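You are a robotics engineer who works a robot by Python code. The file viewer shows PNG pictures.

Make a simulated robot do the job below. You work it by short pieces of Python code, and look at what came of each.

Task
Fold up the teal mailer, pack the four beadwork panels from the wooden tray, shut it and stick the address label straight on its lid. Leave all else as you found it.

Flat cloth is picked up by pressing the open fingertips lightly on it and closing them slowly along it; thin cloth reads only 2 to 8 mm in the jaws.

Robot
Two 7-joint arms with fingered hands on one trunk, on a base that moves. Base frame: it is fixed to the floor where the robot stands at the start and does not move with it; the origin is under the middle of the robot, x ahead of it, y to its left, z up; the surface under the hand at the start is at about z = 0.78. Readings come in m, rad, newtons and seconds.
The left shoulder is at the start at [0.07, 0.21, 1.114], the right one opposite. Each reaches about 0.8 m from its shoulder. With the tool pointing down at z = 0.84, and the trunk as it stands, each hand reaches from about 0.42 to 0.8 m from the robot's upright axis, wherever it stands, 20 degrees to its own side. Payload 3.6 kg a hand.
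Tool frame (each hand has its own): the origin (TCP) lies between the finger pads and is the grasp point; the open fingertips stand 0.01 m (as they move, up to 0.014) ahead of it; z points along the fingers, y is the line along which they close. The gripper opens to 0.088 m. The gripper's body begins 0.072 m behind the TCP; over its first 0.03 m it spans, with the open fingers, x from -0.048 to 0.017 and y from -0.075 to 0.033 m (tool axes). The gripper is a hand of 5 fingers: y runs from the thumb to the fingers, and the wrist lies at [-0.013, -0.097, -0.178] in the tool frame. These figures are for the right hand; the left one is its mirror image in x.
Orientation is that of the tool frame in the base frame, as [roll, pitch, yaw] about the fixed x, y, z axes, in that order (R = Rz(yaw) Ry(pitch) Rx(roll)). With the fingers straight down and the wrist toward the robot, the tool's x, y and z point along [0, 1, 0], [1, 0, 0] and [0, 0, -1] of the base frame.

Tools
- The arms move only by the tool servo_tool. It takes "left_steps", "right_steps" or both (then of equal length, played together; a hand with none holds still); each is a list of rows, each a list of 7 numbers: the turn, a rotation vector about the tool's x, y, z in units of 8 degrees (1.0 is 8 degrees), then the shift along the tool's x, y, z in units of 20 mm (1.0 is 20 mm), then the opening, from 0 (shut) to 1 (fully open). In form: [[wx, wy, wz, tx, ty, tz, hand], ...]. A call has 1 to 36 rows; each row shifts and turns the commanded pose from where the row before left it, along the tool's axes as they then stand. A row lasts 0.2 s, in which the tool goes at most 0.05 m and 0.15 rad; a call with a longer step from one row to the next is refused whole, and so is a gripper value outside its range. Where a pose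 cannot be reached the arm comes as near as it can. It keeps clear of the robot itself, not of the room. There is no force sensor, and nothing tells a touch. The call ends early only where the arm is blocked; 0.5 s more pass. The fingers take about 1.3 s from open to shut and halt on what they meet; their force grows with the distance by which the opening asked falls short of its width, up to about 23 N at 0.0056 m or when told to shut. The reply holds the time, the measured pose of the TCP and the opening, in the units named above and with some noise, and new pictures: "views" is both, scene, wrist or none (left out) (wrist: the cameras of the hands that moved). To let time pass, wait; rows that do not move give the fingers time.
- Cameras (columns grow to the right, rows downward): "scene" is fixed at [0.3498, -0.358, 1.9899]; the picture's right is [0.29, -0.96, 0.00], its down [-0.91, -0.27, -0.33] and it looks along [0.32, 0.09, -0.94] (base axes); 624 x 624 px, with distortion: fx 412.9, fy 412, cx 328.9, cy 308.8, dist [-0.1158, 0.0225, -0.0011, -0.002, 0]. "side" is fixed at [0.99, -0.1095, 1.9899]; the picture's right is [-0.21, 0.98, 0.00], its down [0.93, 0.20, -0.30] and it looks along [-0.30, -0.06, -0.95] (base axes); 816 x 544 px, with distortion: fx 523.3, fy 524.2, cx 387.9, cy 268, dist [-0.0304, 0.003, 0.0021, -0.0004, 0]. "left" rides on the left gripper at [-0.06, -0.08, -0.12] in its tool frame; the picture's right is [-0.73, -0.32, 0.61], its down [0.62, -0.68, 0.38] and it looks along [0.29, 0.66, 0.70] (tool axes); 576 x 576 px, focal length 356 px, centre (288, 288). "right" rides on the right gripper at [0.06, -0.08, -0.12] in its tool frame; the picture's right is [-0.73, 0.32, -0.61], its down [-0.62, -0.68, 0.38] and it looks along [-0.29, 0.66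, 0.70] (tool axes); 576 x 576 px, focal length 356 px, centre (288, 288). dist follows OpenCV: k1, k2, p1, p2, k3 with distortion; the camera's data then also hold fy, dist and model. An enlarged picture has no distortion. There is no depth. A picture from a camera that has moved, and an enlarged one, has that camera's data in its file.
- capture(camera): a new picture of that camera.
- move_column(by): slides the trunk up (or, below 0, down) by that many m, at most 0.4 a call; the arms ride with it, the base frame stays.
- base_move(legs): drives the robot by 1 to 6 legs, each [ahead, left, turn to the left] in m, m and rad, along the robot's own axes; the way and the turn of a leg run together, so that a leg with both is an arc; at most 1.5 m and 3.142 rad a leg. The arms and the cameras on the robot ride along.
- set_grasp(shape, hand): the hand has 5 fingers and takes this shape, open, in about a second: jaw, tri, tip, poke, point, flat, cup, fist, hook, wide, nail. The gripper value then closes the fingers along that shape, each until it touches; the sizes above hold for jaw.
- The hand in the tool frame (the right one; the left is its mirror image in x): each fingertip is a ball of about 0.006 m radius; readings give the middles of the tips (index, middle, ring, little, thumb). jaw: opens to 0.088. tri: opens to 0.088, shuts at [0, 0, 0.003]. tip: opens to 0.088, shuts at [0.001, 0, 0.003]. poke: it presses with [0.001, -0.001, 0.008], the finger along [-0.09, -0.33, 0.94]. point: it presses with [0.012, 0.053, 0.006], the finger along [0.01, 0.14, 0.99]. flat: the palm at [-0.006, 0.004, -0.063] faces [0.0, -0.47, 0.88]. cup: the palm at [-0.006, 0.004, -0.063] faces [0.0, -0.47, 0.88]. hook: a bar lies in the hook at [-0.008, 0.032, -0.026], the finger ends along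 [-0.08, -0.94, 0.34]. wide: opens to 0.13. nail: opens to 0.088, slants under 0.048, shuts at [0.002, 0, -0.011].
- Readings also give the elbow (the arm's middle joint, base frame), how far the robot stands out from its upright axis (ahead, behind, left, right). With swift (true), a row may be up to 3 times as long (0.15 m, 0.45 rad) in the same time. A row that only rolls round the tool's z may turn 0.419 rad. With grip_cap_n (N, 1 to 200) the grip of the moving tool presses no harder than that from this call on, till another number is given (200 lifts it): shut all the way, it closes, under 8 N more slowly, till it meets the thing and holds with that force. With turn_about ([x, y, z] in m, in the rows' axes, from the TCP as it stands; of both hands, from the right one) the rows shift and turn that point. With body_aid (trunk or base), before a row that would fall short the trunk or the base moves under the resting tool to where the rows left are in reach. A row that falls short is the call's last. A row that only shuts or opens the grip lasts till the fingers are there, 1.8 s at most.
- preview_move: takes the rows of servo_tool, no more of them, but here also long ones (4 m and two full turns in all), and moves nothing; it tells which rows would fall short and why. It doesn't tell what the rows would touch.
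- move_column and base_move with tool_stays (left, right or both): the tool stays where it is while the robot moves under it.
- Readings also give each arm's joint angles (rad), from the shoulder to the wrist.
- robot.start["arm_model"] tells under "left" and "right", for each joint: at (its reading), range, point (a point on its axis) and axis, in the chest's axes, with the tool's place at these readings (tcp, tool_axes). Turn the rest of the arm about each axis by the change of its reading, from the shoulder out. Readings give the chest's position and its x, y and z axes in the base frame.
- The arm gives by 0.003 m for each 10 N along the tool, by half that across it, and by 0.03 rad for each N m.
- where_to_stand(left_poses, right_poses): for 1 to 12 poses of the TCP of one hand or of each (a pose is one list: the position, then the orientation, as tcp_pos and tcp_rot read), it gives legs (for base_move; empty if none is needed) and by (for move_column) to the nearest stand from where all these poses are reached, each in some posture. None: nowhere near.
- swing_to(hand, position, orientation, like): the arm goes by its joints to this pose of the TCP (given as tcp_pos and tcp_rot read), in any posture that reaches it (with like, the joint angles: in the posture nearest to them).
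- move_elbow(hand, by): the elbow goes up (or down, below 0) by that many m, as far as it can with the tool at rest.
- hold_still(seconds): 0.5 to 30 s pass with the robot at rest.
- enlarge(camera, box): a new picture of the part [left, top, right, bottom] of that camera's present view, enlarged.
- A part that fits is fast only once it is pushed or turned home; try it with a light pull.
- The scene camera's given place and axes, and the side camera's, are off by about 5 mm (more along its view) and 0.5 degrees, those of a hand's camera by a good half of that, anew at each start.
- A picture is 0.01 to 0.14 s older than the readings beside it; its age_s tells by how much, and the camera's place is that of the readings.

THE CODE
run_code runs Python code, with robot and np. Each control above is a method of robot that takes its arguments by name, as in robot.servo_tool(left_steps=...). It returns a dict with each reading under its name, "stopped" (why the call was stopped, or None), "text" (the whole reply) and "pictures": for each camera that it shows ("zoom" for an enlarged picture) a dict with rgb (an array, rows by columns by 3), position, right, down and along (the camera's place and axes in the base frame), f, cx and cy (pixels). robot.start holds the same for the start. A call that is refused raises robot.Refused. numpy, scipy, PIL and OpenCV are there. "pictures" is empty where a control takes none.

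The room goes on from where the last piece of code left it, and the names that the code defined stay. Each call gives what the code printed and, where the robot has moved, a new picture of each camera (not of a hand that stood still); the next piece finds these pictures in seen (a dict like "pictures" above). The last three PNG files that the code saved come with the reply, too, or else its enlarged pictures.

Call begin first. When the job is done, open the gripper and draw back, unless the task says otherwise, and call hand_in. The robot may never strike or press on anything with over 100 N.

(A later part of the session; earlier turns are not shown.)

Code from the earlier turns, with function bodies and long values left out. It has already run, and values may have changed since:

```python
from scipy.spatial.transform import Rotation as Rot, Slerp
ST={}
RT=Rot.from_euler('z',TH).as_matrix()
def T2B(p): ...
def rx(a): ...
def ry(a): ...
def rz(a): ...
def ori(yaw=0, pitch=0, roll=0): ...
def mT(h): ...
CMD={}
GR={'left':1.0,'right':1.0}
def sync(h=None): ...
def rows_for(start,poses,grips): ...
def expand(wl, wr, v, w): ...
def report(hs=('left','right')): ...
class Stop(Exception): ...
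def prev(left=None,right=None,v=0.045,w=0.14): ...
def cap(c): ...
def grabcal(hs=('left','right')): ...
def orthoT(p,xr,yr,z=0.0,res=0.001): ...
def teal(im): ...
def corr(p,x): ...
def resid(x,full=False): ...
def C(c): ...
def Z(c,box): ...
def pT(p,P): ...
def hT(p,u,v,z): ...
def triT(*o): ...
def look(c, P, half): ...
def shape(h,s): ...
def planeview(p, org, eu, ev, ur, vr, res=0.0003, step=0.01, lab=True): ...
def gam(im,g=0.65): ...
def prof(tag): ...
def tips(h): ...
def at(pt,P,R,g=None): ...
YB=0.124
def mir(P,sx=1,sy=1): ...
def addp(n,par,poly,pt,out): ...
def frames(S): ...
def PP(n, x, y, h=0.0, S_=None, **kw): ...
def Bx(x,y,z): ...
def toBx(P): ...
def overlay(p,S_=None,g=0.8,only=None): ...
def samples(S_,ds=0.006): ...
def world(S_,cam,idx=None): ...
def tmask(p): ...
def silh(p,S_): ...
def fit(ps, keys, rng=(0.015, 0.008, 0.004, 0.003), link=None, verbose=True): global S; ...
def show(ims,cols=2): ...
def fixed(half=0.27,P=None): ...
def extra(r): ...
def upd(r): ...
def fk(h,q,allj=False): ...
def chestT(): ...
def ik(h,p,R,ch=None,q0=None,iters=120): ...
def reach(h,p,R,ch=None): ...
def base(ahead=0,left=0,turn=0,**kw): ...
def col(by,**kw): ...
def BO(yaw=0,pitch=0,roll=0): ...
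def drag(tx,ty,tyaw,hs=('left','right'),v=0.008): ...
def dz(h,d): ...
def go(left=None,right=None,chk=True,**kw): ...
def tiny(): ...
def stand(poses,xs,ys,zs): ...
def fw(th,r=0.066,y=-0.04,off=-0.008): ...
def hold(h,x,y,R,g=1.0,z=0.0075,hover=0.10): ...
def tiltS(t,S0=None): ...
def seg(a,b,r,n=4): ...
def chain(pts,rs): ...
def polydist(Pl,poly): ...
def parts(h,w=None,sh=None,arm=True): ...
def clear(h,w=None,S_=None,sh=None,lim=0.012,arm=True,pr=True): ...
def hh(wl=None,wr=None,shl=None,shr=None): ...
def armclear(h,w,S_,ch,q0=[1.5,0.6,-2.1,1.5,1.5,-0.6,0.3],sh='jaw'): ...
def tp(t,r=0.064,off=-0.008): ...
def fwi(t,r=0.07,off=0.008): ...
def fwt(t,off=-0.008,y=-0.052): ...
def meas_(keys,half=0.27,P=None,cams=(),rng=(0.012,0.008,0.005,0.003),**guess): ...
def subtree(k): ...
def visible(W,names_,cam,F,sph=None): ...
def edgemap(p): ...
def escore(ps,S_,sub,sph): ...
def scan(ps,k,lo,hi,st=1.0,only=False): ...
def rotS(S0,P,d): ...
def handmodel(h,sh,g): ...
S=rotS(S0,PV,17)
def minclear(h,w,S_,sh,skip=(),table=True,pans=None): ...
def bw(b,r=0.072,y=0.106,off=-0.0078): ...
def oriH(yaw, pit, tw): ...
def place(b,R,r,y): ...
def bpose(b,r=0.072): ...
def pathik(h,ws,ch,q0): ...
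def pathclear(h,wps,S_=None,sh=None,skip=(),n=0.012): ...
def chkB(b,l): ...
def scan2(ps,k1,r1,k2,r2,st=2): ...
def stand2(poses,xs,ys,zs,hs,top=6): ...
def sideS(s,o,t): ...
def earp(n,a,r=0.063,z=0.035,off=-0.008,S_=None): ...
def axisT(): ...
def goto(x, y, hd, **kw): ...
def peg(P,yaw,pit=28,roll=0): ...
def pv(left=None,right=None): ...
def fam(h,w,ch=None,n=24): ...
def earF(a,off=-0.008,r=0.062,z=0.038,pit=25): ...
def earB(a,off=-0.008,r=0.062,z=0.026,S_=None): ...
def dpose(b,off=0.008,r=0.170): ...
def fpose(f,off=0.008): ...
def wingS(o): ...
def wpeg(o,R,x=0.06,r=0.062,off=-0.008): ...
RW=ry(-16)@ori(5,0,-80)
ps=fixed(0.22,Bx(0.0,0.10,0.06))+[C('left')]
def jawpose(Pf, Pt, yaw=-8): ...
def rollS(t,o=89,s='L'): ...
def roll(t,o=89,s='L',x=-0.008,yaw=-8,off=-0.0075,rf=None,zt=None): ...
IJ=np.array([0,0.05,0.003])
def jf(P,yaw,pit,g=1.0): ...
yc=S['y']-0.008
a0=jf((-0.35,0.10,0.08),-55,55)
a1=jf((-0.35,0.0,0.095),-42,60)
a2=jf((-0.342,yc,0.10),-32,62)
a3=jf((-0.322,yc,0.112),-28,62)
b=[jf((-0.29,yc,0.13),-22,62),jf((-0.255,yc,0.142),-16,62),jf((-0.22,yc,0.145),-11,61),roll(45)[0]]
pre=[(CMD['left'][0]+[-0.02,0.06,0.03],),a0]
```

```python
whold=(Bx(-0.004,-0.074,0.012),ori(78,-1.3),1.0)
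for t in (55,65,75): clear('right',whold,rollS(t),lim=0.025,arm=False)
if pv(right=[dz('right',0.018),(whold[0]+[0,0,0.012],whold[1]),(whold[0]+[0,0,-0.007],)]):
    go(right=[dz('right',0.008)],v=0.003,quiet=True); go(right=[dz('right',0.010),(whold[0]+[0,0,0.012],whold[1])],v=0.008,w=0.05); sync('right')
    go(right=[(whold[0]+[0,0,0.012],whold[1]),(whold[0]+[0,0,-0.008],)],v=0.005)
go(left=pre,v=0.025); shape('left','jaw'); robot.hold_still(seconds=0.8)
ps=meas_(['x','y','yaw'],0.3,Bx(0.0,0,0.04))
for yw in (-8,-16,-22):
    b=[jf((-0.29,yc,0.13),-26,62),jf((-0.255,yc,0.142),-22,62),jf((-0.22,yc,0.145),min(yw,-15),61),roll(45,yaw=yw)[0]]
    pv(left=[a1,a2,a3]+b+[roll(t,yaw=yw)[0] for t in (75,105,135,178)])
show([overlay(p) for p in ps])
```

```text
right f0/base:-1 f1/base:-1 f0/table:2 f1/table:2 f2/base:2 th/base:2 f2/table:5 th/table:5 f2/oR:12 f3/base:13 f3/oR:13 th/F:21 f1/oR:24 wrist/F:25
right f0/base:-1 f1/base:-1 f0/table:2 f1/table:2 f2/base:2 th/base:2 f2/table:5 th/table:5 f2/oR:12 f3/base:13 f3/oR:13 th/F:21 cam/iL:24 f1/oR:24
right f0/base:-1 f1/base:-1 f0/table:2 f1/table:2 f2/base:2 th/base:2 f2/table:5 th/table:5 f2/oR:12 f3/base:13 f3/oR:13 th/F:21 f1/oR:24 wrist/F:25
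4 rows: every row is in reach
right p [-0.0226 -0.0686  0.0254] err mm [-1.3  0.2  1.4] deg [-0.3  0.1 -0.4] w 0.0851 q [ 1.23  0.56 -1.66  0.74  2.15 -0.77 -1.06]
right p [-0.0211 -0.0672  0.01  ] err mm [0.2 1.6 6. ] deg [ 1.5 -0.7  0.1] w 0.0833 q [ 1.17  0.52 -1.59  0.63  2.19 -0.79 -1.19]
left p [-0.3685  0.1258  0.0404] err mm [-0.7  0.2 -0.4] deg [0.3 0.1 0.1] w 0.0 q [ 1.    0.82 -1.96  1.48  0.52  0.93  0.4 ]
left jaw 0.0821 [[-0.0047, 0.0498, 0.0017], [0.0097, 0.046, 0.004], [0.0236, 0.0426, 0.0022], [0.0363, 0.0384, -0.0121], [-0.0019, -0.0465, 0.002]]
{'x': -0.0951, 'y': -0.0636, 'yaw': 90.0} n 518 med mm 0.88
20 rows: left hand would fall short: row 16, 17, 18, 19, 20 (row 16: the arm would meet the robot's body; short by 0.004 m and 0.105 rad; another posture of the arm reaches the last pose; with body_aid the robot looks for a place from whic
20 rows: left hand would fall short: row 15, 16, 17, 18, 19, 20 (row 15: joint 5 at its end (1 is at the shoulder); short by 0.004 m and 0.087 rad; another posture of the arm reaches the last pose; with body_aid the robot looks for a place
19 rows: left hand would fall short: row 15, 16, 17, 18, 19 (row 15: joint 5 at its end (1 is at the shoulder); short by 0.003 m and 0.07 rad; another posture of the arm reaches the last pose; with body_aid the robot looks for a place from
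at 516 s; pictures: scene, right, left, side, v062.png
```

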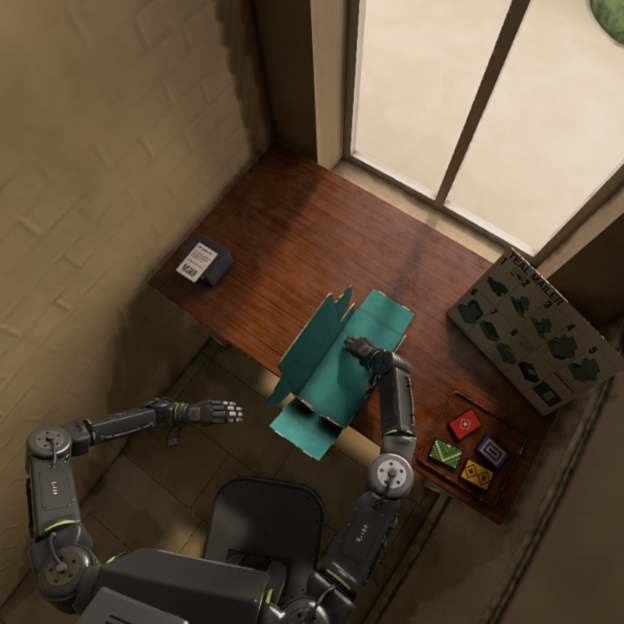

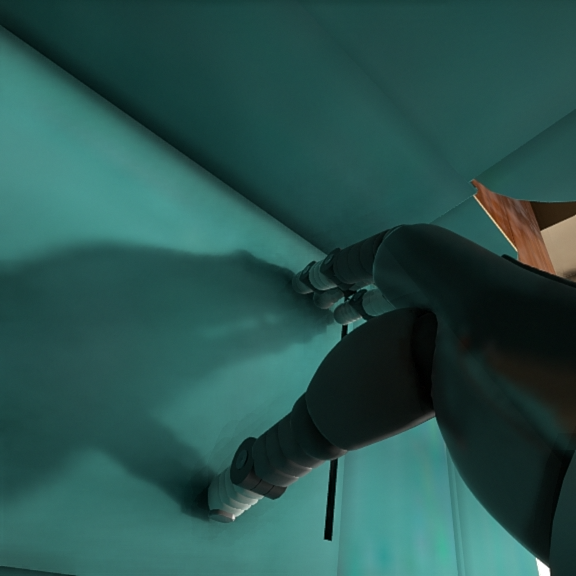

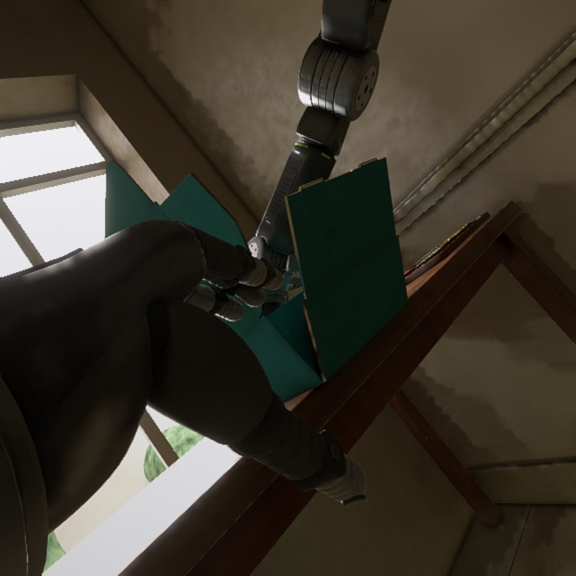

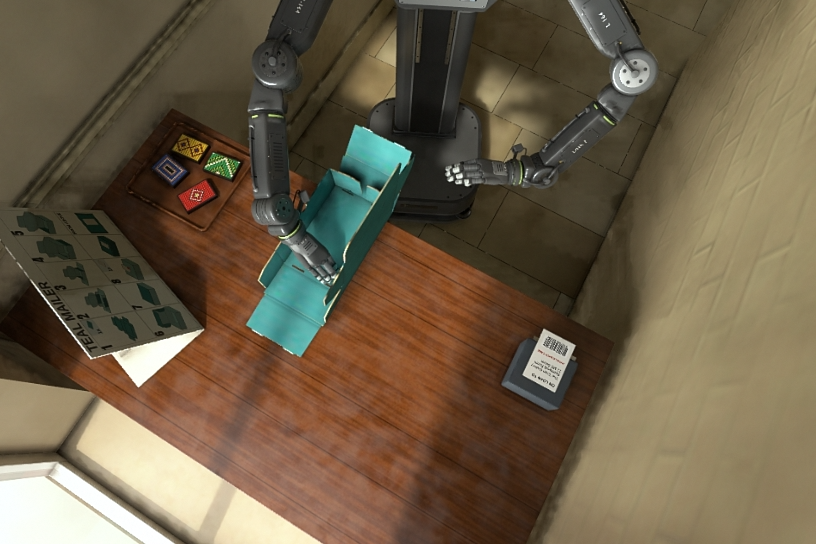

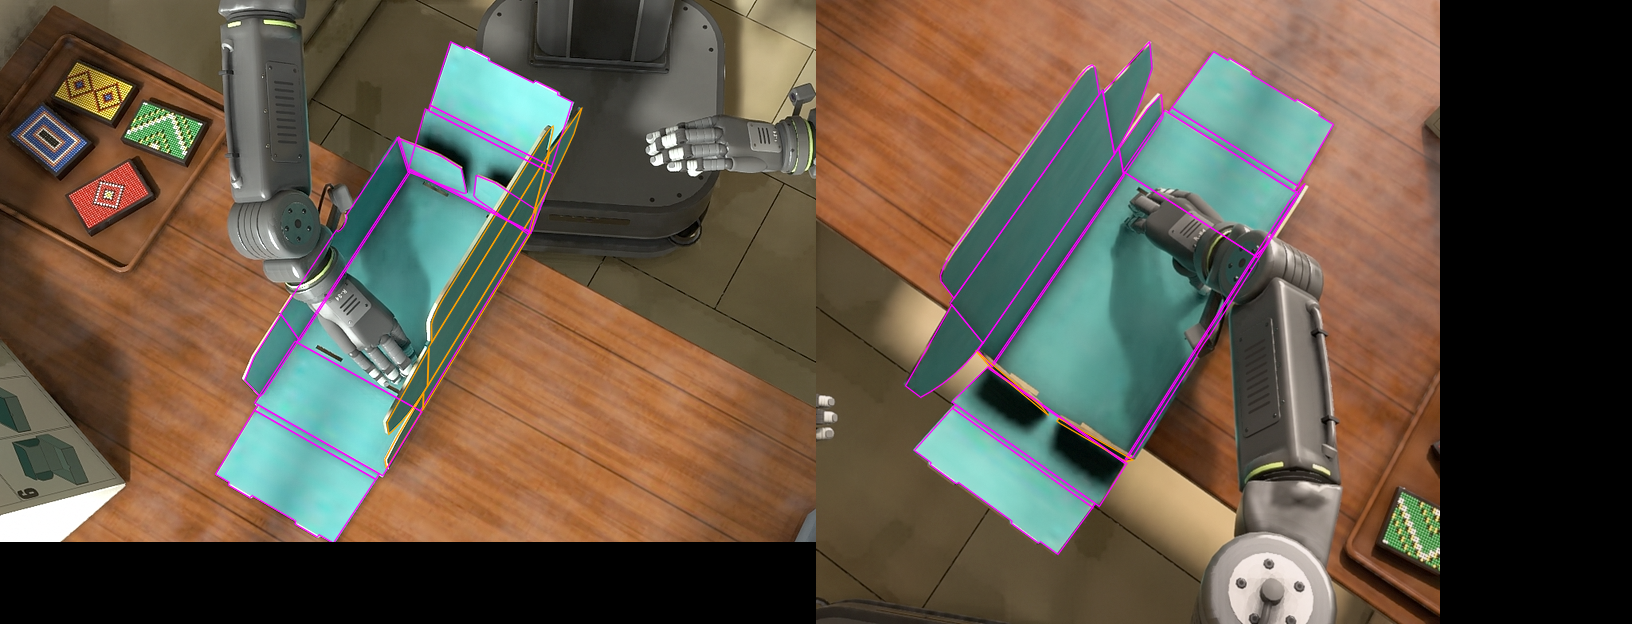

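```python
def trace(h,wps,q0,ch=None,pr=True):
    q=np.array(q0,float); out=[]
    for i,w in enumerate(wps):
        q,e,m,el=ik(h,w[0],w[1],ch,q,iters=40); out.append((q,e,m,el))
        if pr: print(i,np.round(q,2),'e %.3f m %.2f'%(e,m),np.round(el,2))
    return out
yw=-12
b=[jf((-0.29,yc,0.13),-20,60),jf((-0.255,yc,0.142),-16,61),jf((-0.22,yc,0.145),-13,61)]
a2=jf((-0.342,yc,0.10),-28,58); a3=jf((-0.322,yc,0.112),-24,59)
seq=[a1,a2,a3]+b+[roll(t,yaw=yw)[0] for t in (45,60,75,90,105,120,135,150,178)]
o=trace('left',seq[::-1],[0.9,0.1,-1.5,1.5,0.4,-1.0,0.7])
```

```text
0 [ 0.98  0.01 -1.49  1.4   0.51 -1.08  0.85] e 0.000 m 0.33 [-0.5   0.18  0.25]
1 [ 1.04  0.   -1.53  1.39  0.56 -1.05  0.88] e 0.000 m 0.36 [-0.49  0.19  0.26]
2 [ 1.04  0.04 -1.55  1.45  0.44 -1.01  0.96] e 0.000 m 0.41 [-0.49  0.2   0.26]
3 [ 0.98  0.09 -1.53  1.53  0.24 -0.96  1.05] e 0.000 m 0.46 [-0.51  0.21  0.24]
4 [ 0.89  0.13 -1.5   1.58  0.02 -0.9   1.12] e 0.000 m 0.51 [-0.53  0.21  0.22]
5 [ 0.79  0.16 -1.45  1.61 -0.23 -0.83  1.19] e 0.000 m 0.56 [-0.55  0.21  0.2 ]
6 [ 0.67  0.18 -1.38  1.62 -0.54 -0.73  1.3 ] e 0.000 m 0.58 [-0.58  0.21  0.18]
7 [ 0.53  0.17 -1.3   1.59 -0.93 -0.61  1.49] e 0.000 m 0.57 [-0.61  0.19  0.15]
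8 [ 0.43  0.15 -1.24  1.52 -1.42 -0.56  1.85] e 0.000 m 0.56 [-0.63  0.18  0.14]
9 [ 0.36  0.23 -1.25  1.66 -1.43 -0.57  1.81] e 0.000 m 0.64 [-0.65  0.19  0.13]
10 [ 0.31  0.32 -1.27  1.77 -1.47 -0.56  1.83] e 0.000 m 0.72 [-0.68  0.21  0.13]
11 [ 0.28  0.42 -1.31  1.84 -1.54 -0.53  1.91] e 0.000 m 0.68 [-0.7   0.23  0.14]
12 [ 0.29  0.5  -1.38  1.86 -1.65 -0.53  2.04] e 0.000 m 0.65 [-0.72  0.25  0.15]
13 [ 0.34  0.56 -1.46  1.87 -1.72 -0.54  2.16] e 0.000 m 0.64 [-0.71  0.27  0.16]
14 [ 0.92  0.69 -2.04  1.75 -1.98 -0.83  2.82] e 0.000 m 0.19 [-0.64  0.34  0.25]
at 516 s; pictures: none, as the robot has not moved
```

```python
def jpath(h,q1,sh=None,n=12,S_=None):
    q0=np.array(ST[h+'_joint angles']); cp,cR=chestT(); c=[]
    for s in np.linspace(0,1,n):
        p,R,pts,_=fk(h,q0+(np.array(q1)-q0)*s,True); w=(cp+cR@p,cR@R,GR[h]); c.append(minclear(h,w,S_ or S,sh or ST[h+'_shape'])); 
        if s in (0,1) or abs(s-0.5)<0.05: print(np.round(w[0],3),end=' ')
    print(min(c,key=lambda x:x[0]))
def swing(h,w,like):
    Rb=RT@w[1]; r=upd(robot.swing_to(hand=h,position=[float(v) for v in T2B(w[0])],orientation=[float(v) for v in Rot.from_matrix(Rb).as_euler('xyz')],like=[float(v) for v in like])); print(extra(r),r['stopped']); sync(h); report([h])
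m0=jf((-0.35,0.11,0.09),-22,25)
q,e,m,el=ik('left',m0[0],m0[1],None,[0.6,0.8,-1.45,2.0,-0.2,-0.6,1.0]); print(np.round(q,2),e,m,el); jpath('left',q)
m1=jf((-0.35,0.03,0.10),-22,42)
trace('left',[m0,m1,a2,a3],q); qm0=q
clear('left',m1,lim=0.03)
```

```text
[ 0.63  1.08 -1.39  2.22 -0.08 -0.43  1.03] 3.438964818591544e-08 0.29044456537432994 [-0.7558  0.3759  0.2813]
[-0.37   0.124  0.041] [-0.394  0.09   0.024] [-0.396  0.091  0.027] [-0.393  0.127  0.072] (np.float64(0.08793179239381295), np.str_('f1'), 'iL')
0 [ 0.62  1.08 -1.38  2.22 -0.07 -0.43  1.02] e 0.000 m 0.29 [-0.76  0.38  0.28]
1 [ 0.11  0.8  -1.05  2.15 -0.73 -0.32  1.25] e 0.000 m 0.36 [-0.79  0.3   0.19]
2 [-0.33  0.17 -0.59  1.87 -1.18  0.35  1.13] e 0.000 m 0.57 [-0.82  0.1   0.12]
3 [-0.31  0.12 -0.61  1.86 -1.14  0.27  1.07] e 0.000 m 0.52 [-0.81  0.09  0.12]
left
at 516 s; pictures: none, as the robot has not moved
```

```python
swing('left',m0,qm0)
m2=jf((-0.36,-0.03,0.10),-28,52)
q,e,m,el=ik('left',m2[0],m2[1],None,[0.5,0.6,-1.55,1.9,-1.4,-0.55,2.0]); print(np.round(q,2),e,m,el); jpath('left',q); qm2=q
pv(left=[m2,a2,a3]+b+[roll(t,yaw=yw)[0] for t in (45,75,105,135,178)])
tiny()
```

```text
[] None
left p [-0.3927  0.1269  0.0731] err mm [0. 0. 0.] deg [0. 0. 0.] w 0.0881 q [ 0.59  1.08 -1.35  2.24 -0.04 -0.44  0.99]
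[ 0.42  0.74 -1.52  2.02 -1.51 -0.52  2.04] 9.14672470172672e-07 0.4946363868298653 [-0.7274  0.3106  0.191 ]
[-0.395  0.128  0.074] [-0.378  0.082  0.055] [-0.377  0.069  0.054] [-0.389 -0.014  0.062] (np.float64(0.03387008009072291), np.str_('f3'), 'iL')
21 rows: left hand would fall short: row 16, 17, 18, 19, 20, 21 (row 16: joint 5 at its end (1 is at the shoulder); short by 0.002 m and 0.07 rad; another posture of the arm reaches the last pose; with body_aid the robot looks for a place
at 518 s; pictures: scene, left, side, t063.png
```

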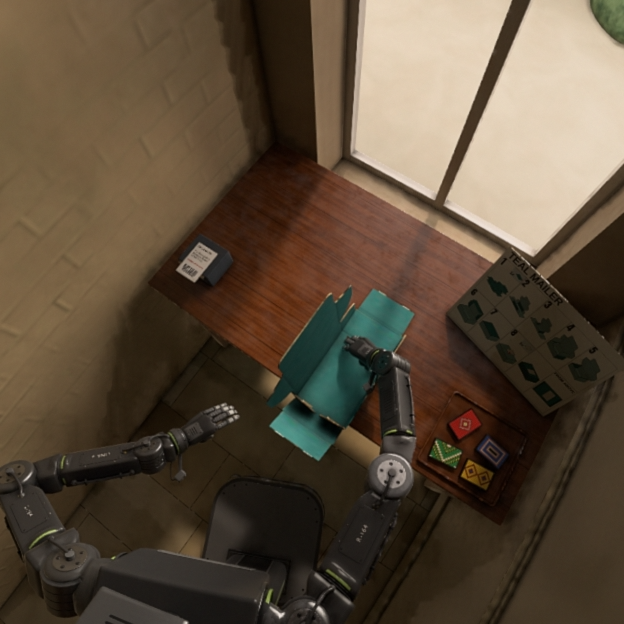

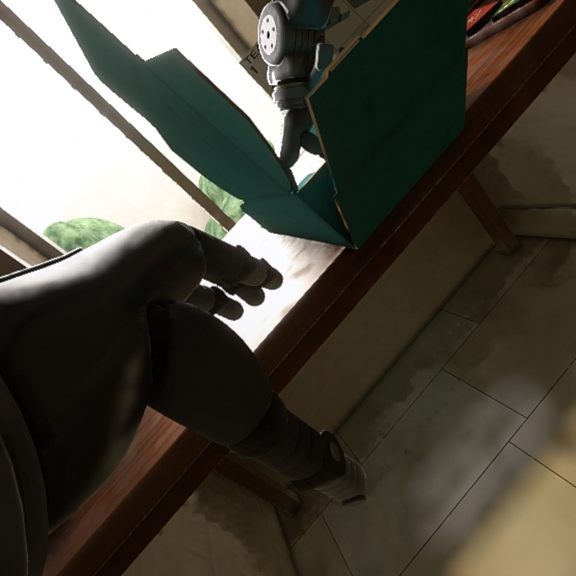

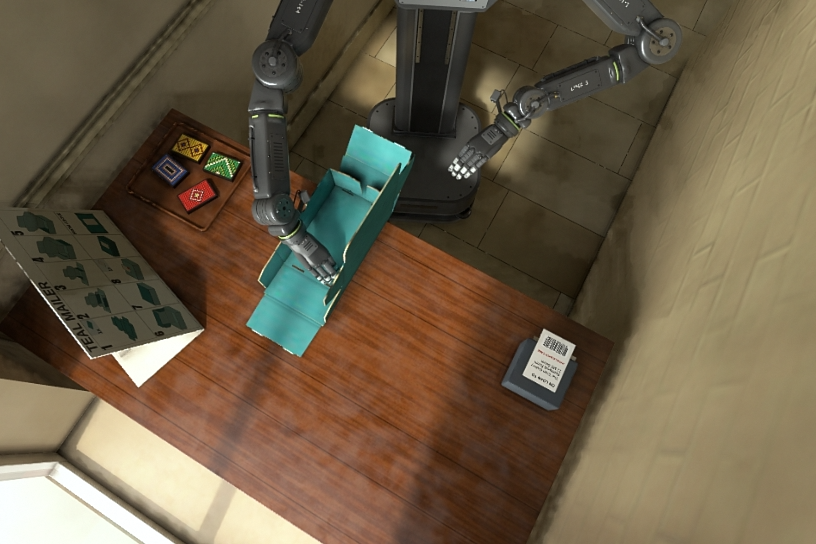

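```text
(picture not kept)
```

```python
m2=jf((-0.365,-0.02,0.095),-28,52)
q,e,m,el=ik('left',m2[0],m2[1],None,qm2); jpath('left',q)
swing('left',m2,q)
pv(left=[a2,a3]+b+[roll(t,yaw=yw)[0] for t in (45,75,105,135,178)])
tiny()
```

```text
[-0.395  0.128  0.074] [-0.379  0.088  0.055] [-0.378  0.076  0.053] [-0.394 -0.004  0.057] (np.float64(0.040925207318860075), np.str_('f2'), 'iL')
[] None
left p [-0.3941 -0.0031  0.0565] err mm [0. 0. 0.] deg [0. 0. 0.] w 0.0881 q [ 0.37  0.77 -1.47  2.02 -1.59 -0.5   2.11]
17 rows: every row is in reach
at 520 s; pictures: scene, left, side, t064.png
```

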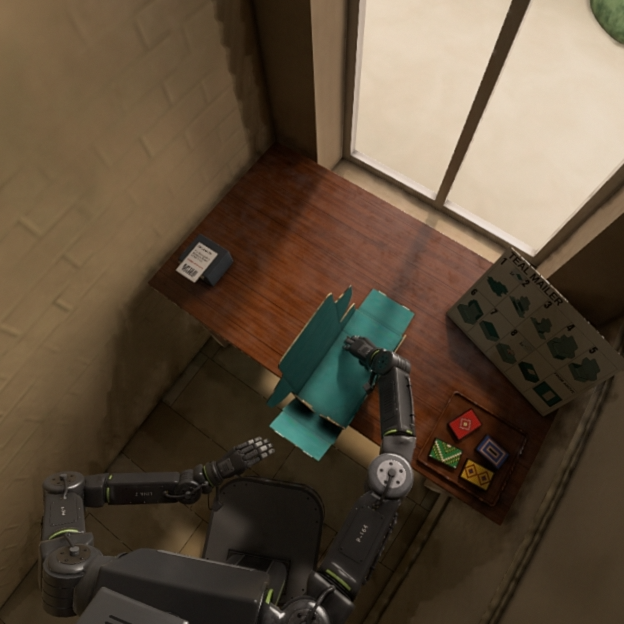

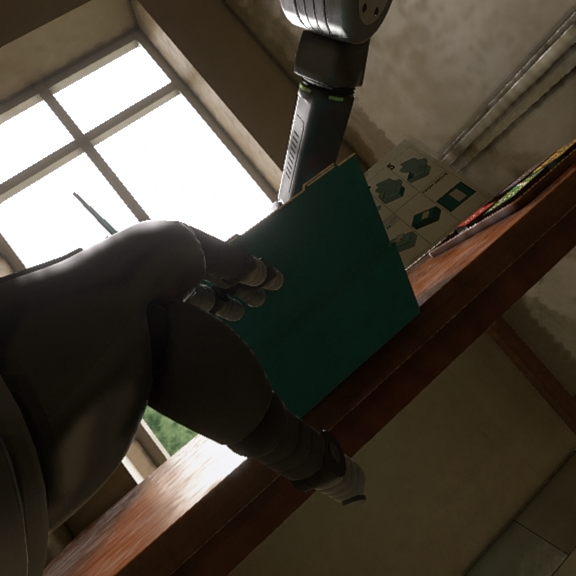

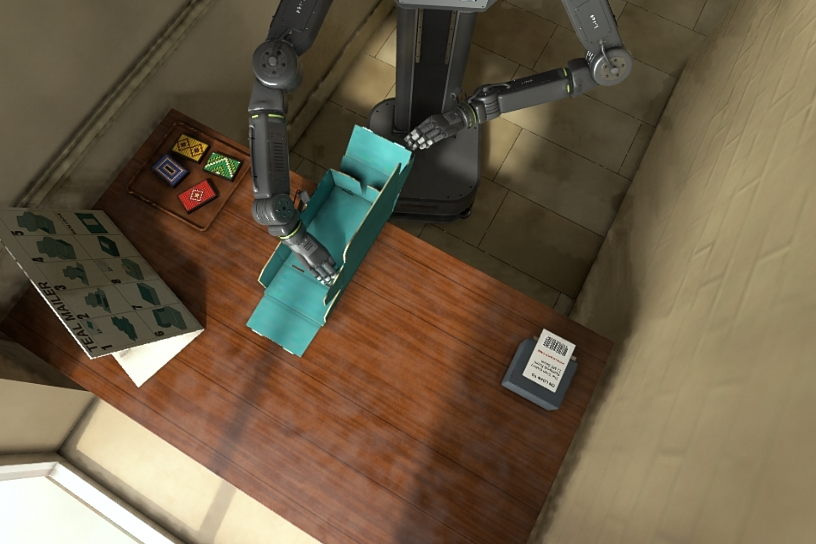

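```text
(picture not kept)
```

```python
go(left=[a2],v=0.02); go(left=[a3]+b+[roll(45,yaw=yw)[0]],v=0.008)
def seeside(t,o=88,cams=('left','right'),s='L'):
    S.update(rollS(t,o,s)); ps=fixed(0.17,Bx(0.0,0.09 if s=='L' else -0.09,0.06))+[C(c) for c in cams]
    sph=np.concatenate([v for h in('left','right') for v in parts(h).values()]); sub=subtree('o'+s)
    res=sorted([(escore(ps,{**S,'o'+s:a,'b'+s:tt/2,'i'+s:tt/2},sub,sph),a,tt) for a in np.arange(o-16,o+4.1,2) for tt in np.arange(max(t-24,0),min(t+24.1,186),3)],reverse=True)
    print([(round(float(x),2),float(a),float(tt)) for x,a,tt in res[:3]]); S.update(rollS(res[0][2],res[0][1],s)); return ps
ps=seeside(45); print(tips('left')); show([overlay(p,g=0.6) for p in ps])
```

```text
left p [-0.3679 -0.0605  0.0598] err mm [-0.3 -1.4  0.6] deg [-0.1 -0.2  0.1] w 0.0881 q [ 0.36  0.57 -1.49  1.88 -1.7  -0.56  2.13]
left p [-0.2085 -0.0676  0.1018] err mm [-0.8 -1.6  2.4] deg [-0.2 -0.3 -0.5] w 0.082 q [ 0.45  0.17 -1.27  1.54 -1.4  -0.59  1.86]
[(0.24, 88.0, 48.0), (0.23, 90.0, 45.0), (0.23, 90.0, 42.0)]
[[-0.1844 -0.0774  0.1416]
 [-0.1807 -0.0638  0.1417]
 [-0.1812 -0.0504  0.1443]
 [-0.1919 -0.0344  0.1505]
 [-0.2298 -0.0632  0.0593]]
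at 526 s; pictures: scene, left, side, v065.png
```

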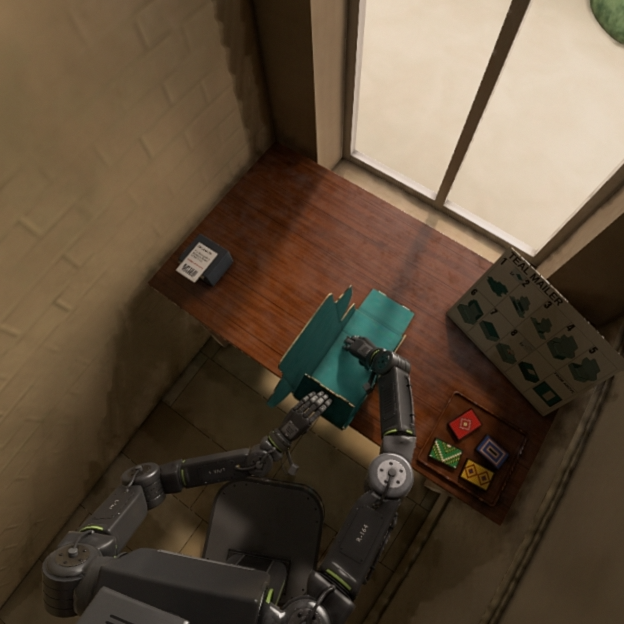

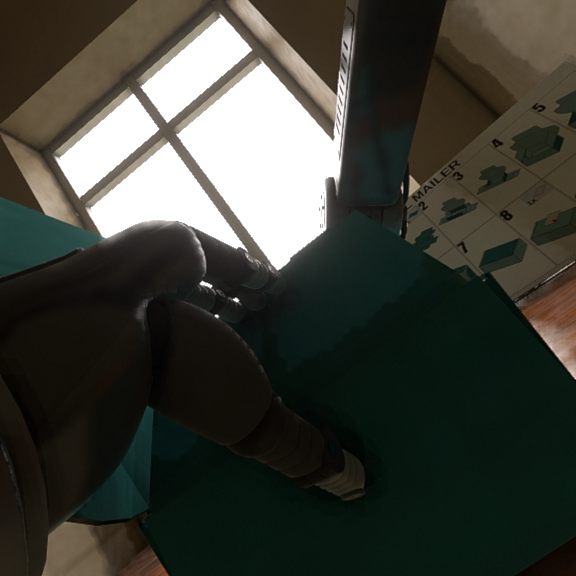

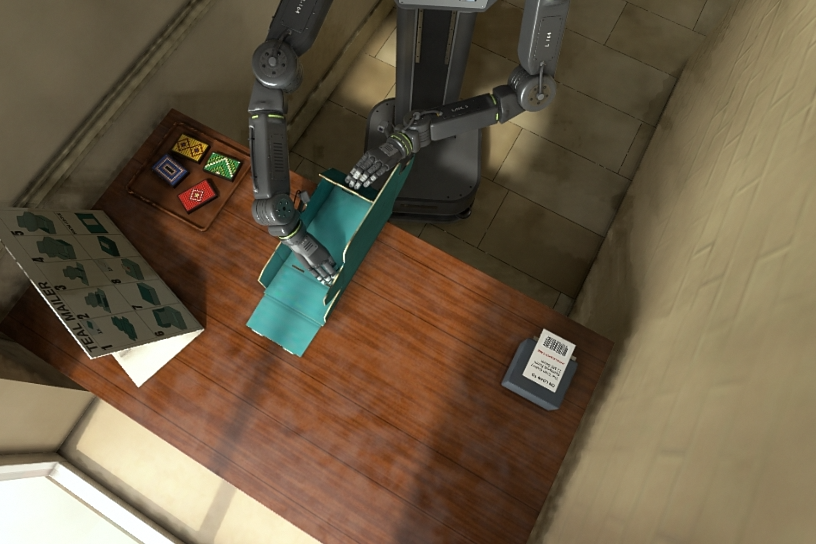

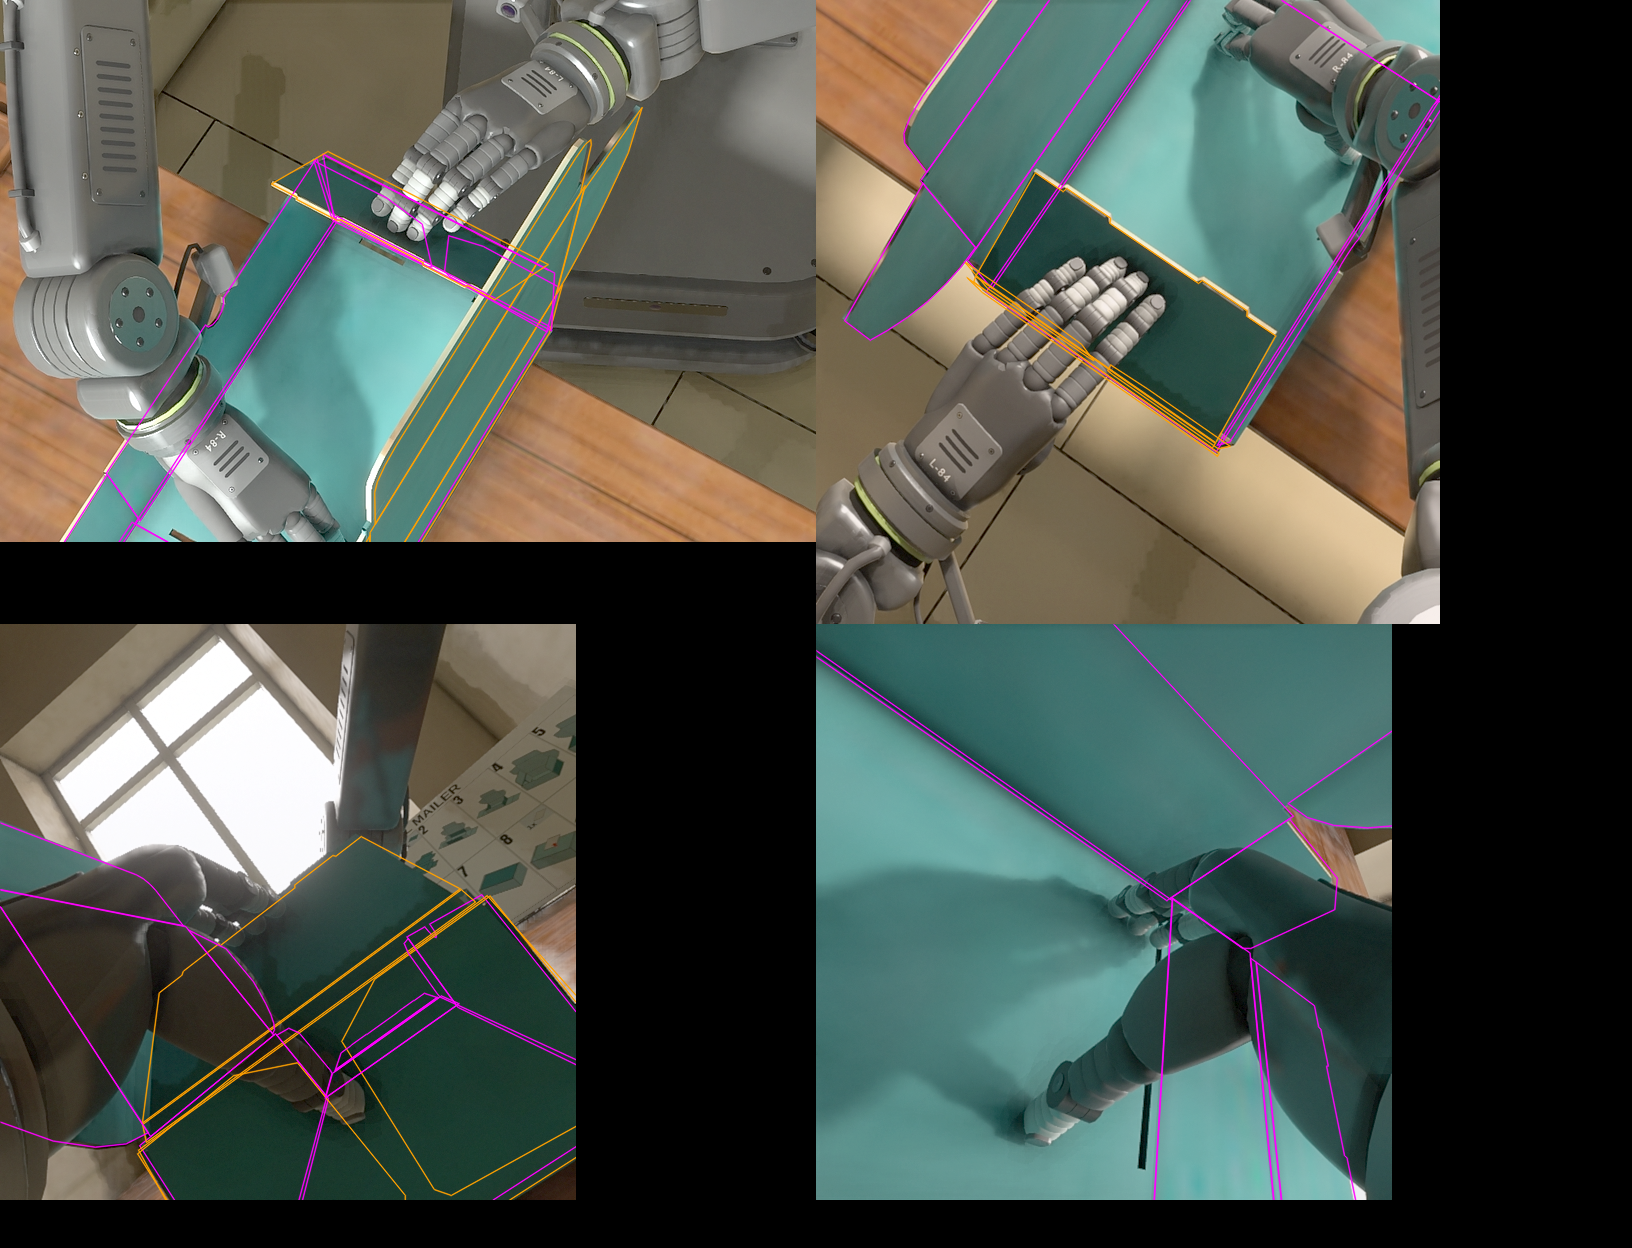

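```python
go(left=[roll(t,yaw=yw)[0] for t in (60,75,90,105,120)],v=0.006,w=0.06)
ps=seeside(120,cams=('left',)); print(tips('left')); scan([ps[0]],'F',80,94); scan(ps[1:],'B',78,93); show([overlay(p,g=0.6) for p in ps])
```

```text
left p [-0.1988 -0.0662  0.0688] err mm [-0.6 -1.6  1.2] deg [ 0.1 -0.  -0.2] w 0.0479 q [ 0.86  0.08 -1.39  1.55  0.2  -1.    0.9 ]
[(0.23, 92.0, 114.0), (0.22, 92.0, 111.0), (0.21, 92.0, 117.0)]
[[-0.1694 -0.0776  0.0733]
 [-0.1676 -0.0641  0.0737]
 [-0.168  -0.0498  0.076 ]
 [-0.1675 -0.0369  0.0856]
 [-0.2246 -0.0598  0.0599]]
F=85.0(0.25/0.15) B=85.0(0.21/0.10)
at 530 s; pictures: scene, left, side, v066.png
```

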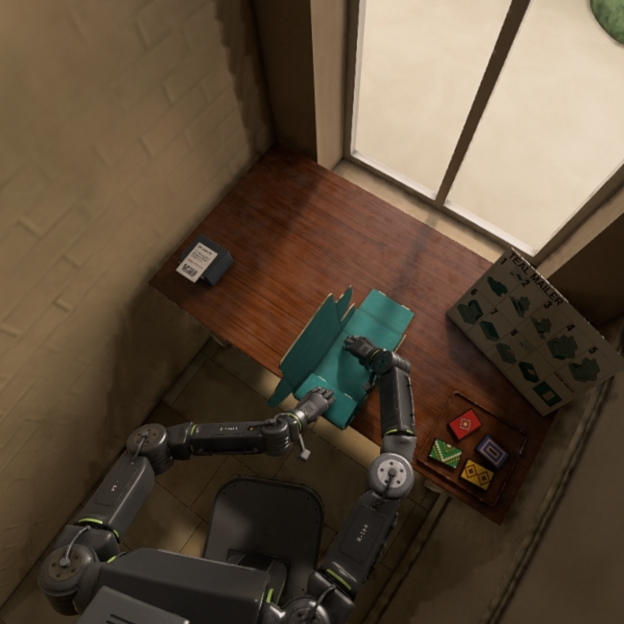

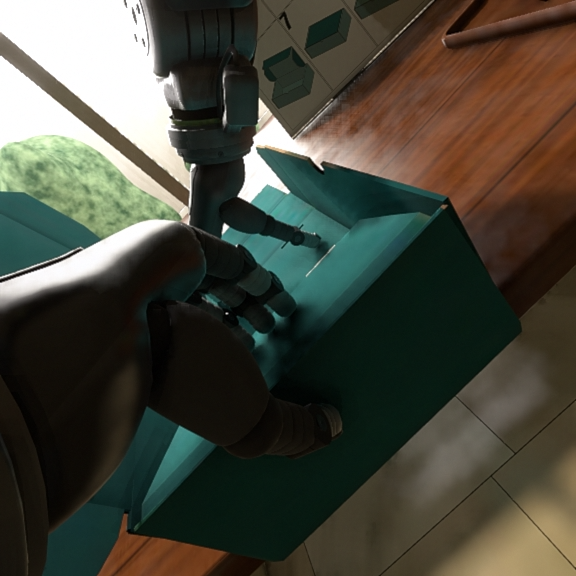

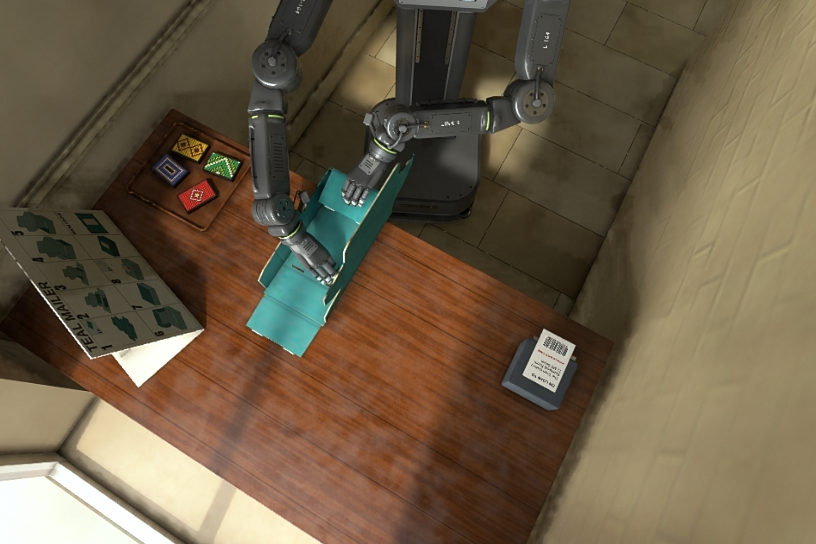

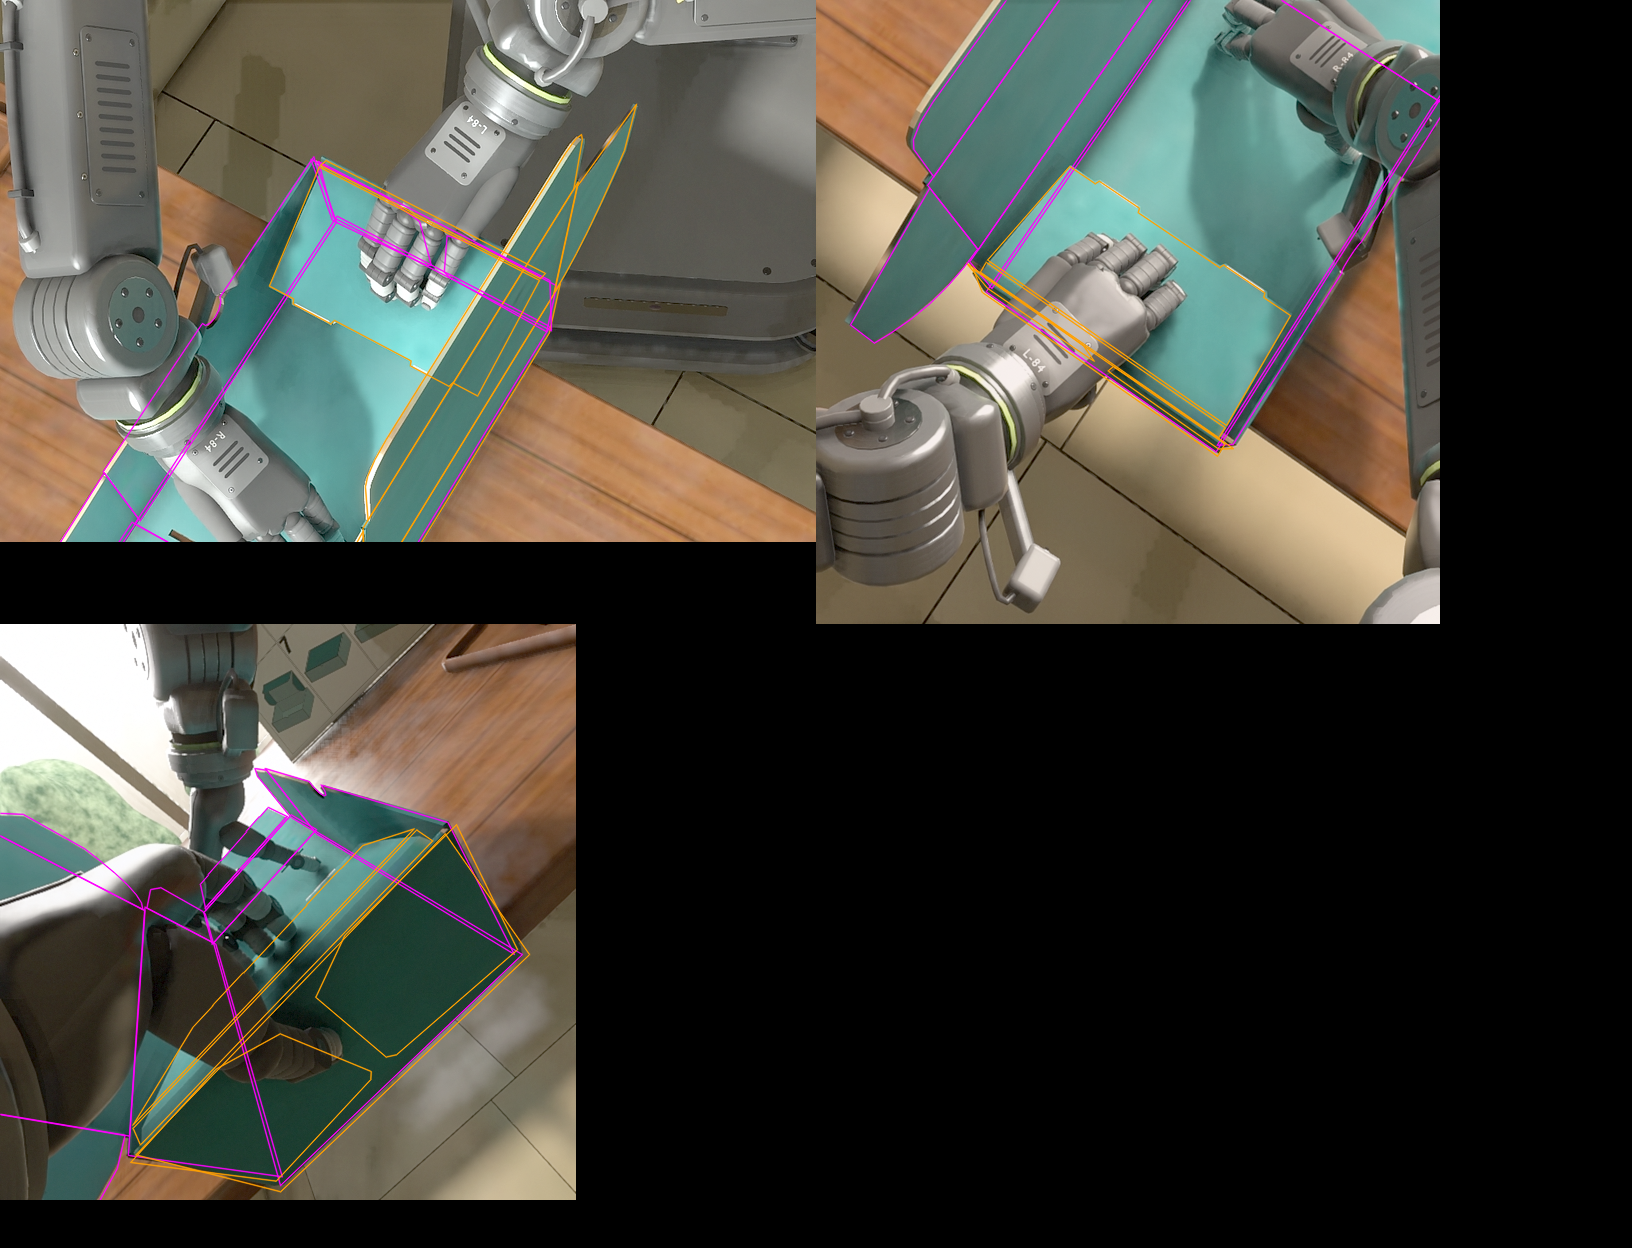

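```python
S['x']+=0.001
go(left=[roll(t,yaw=y_)[0] for t,y_ in ((135,-11),(148,-9),(160,-8))],v=0.005,w=0.05)
ps=seeside(156,cams=('left',)); print(tips('left')); scan([ps[0]],'F',80,94); scan(ps[1:],'B',78,93)
z=look('side',Bx(0,0.11,0.03),0.085)
show([overlay(p,g=0.6) for p in ps]+[gam(z['rgb'],0.7)])
```

```text
left p [-0.208  -0.0697  0.0495] err mm [-0.6 -0.9  0.5] deg [-0.  -0.1 -0.1] w 0.0325 q [ 0.91 -0.03 -1.38  1.4   0.41 -1.17  0.85]
[(0.31, 90.0, 150.0), (0.29, 90.0, 153.0), (0.28, 90.0, 156.0)]
[[-0.1856 -0.0774  0.0473]
 [-0.1839 -0.0648  0.0473]
 [-0.1853 -0.0503  0.0492]
 [-0.1837 -0.0374  0.0591]
 [-0.2255 -0.0677  0.0474]]
F=87.0(0.24/0.17) B=85.0(0.17/0.08)
at 532 s; pictures: scene, left, side, v067.png
```

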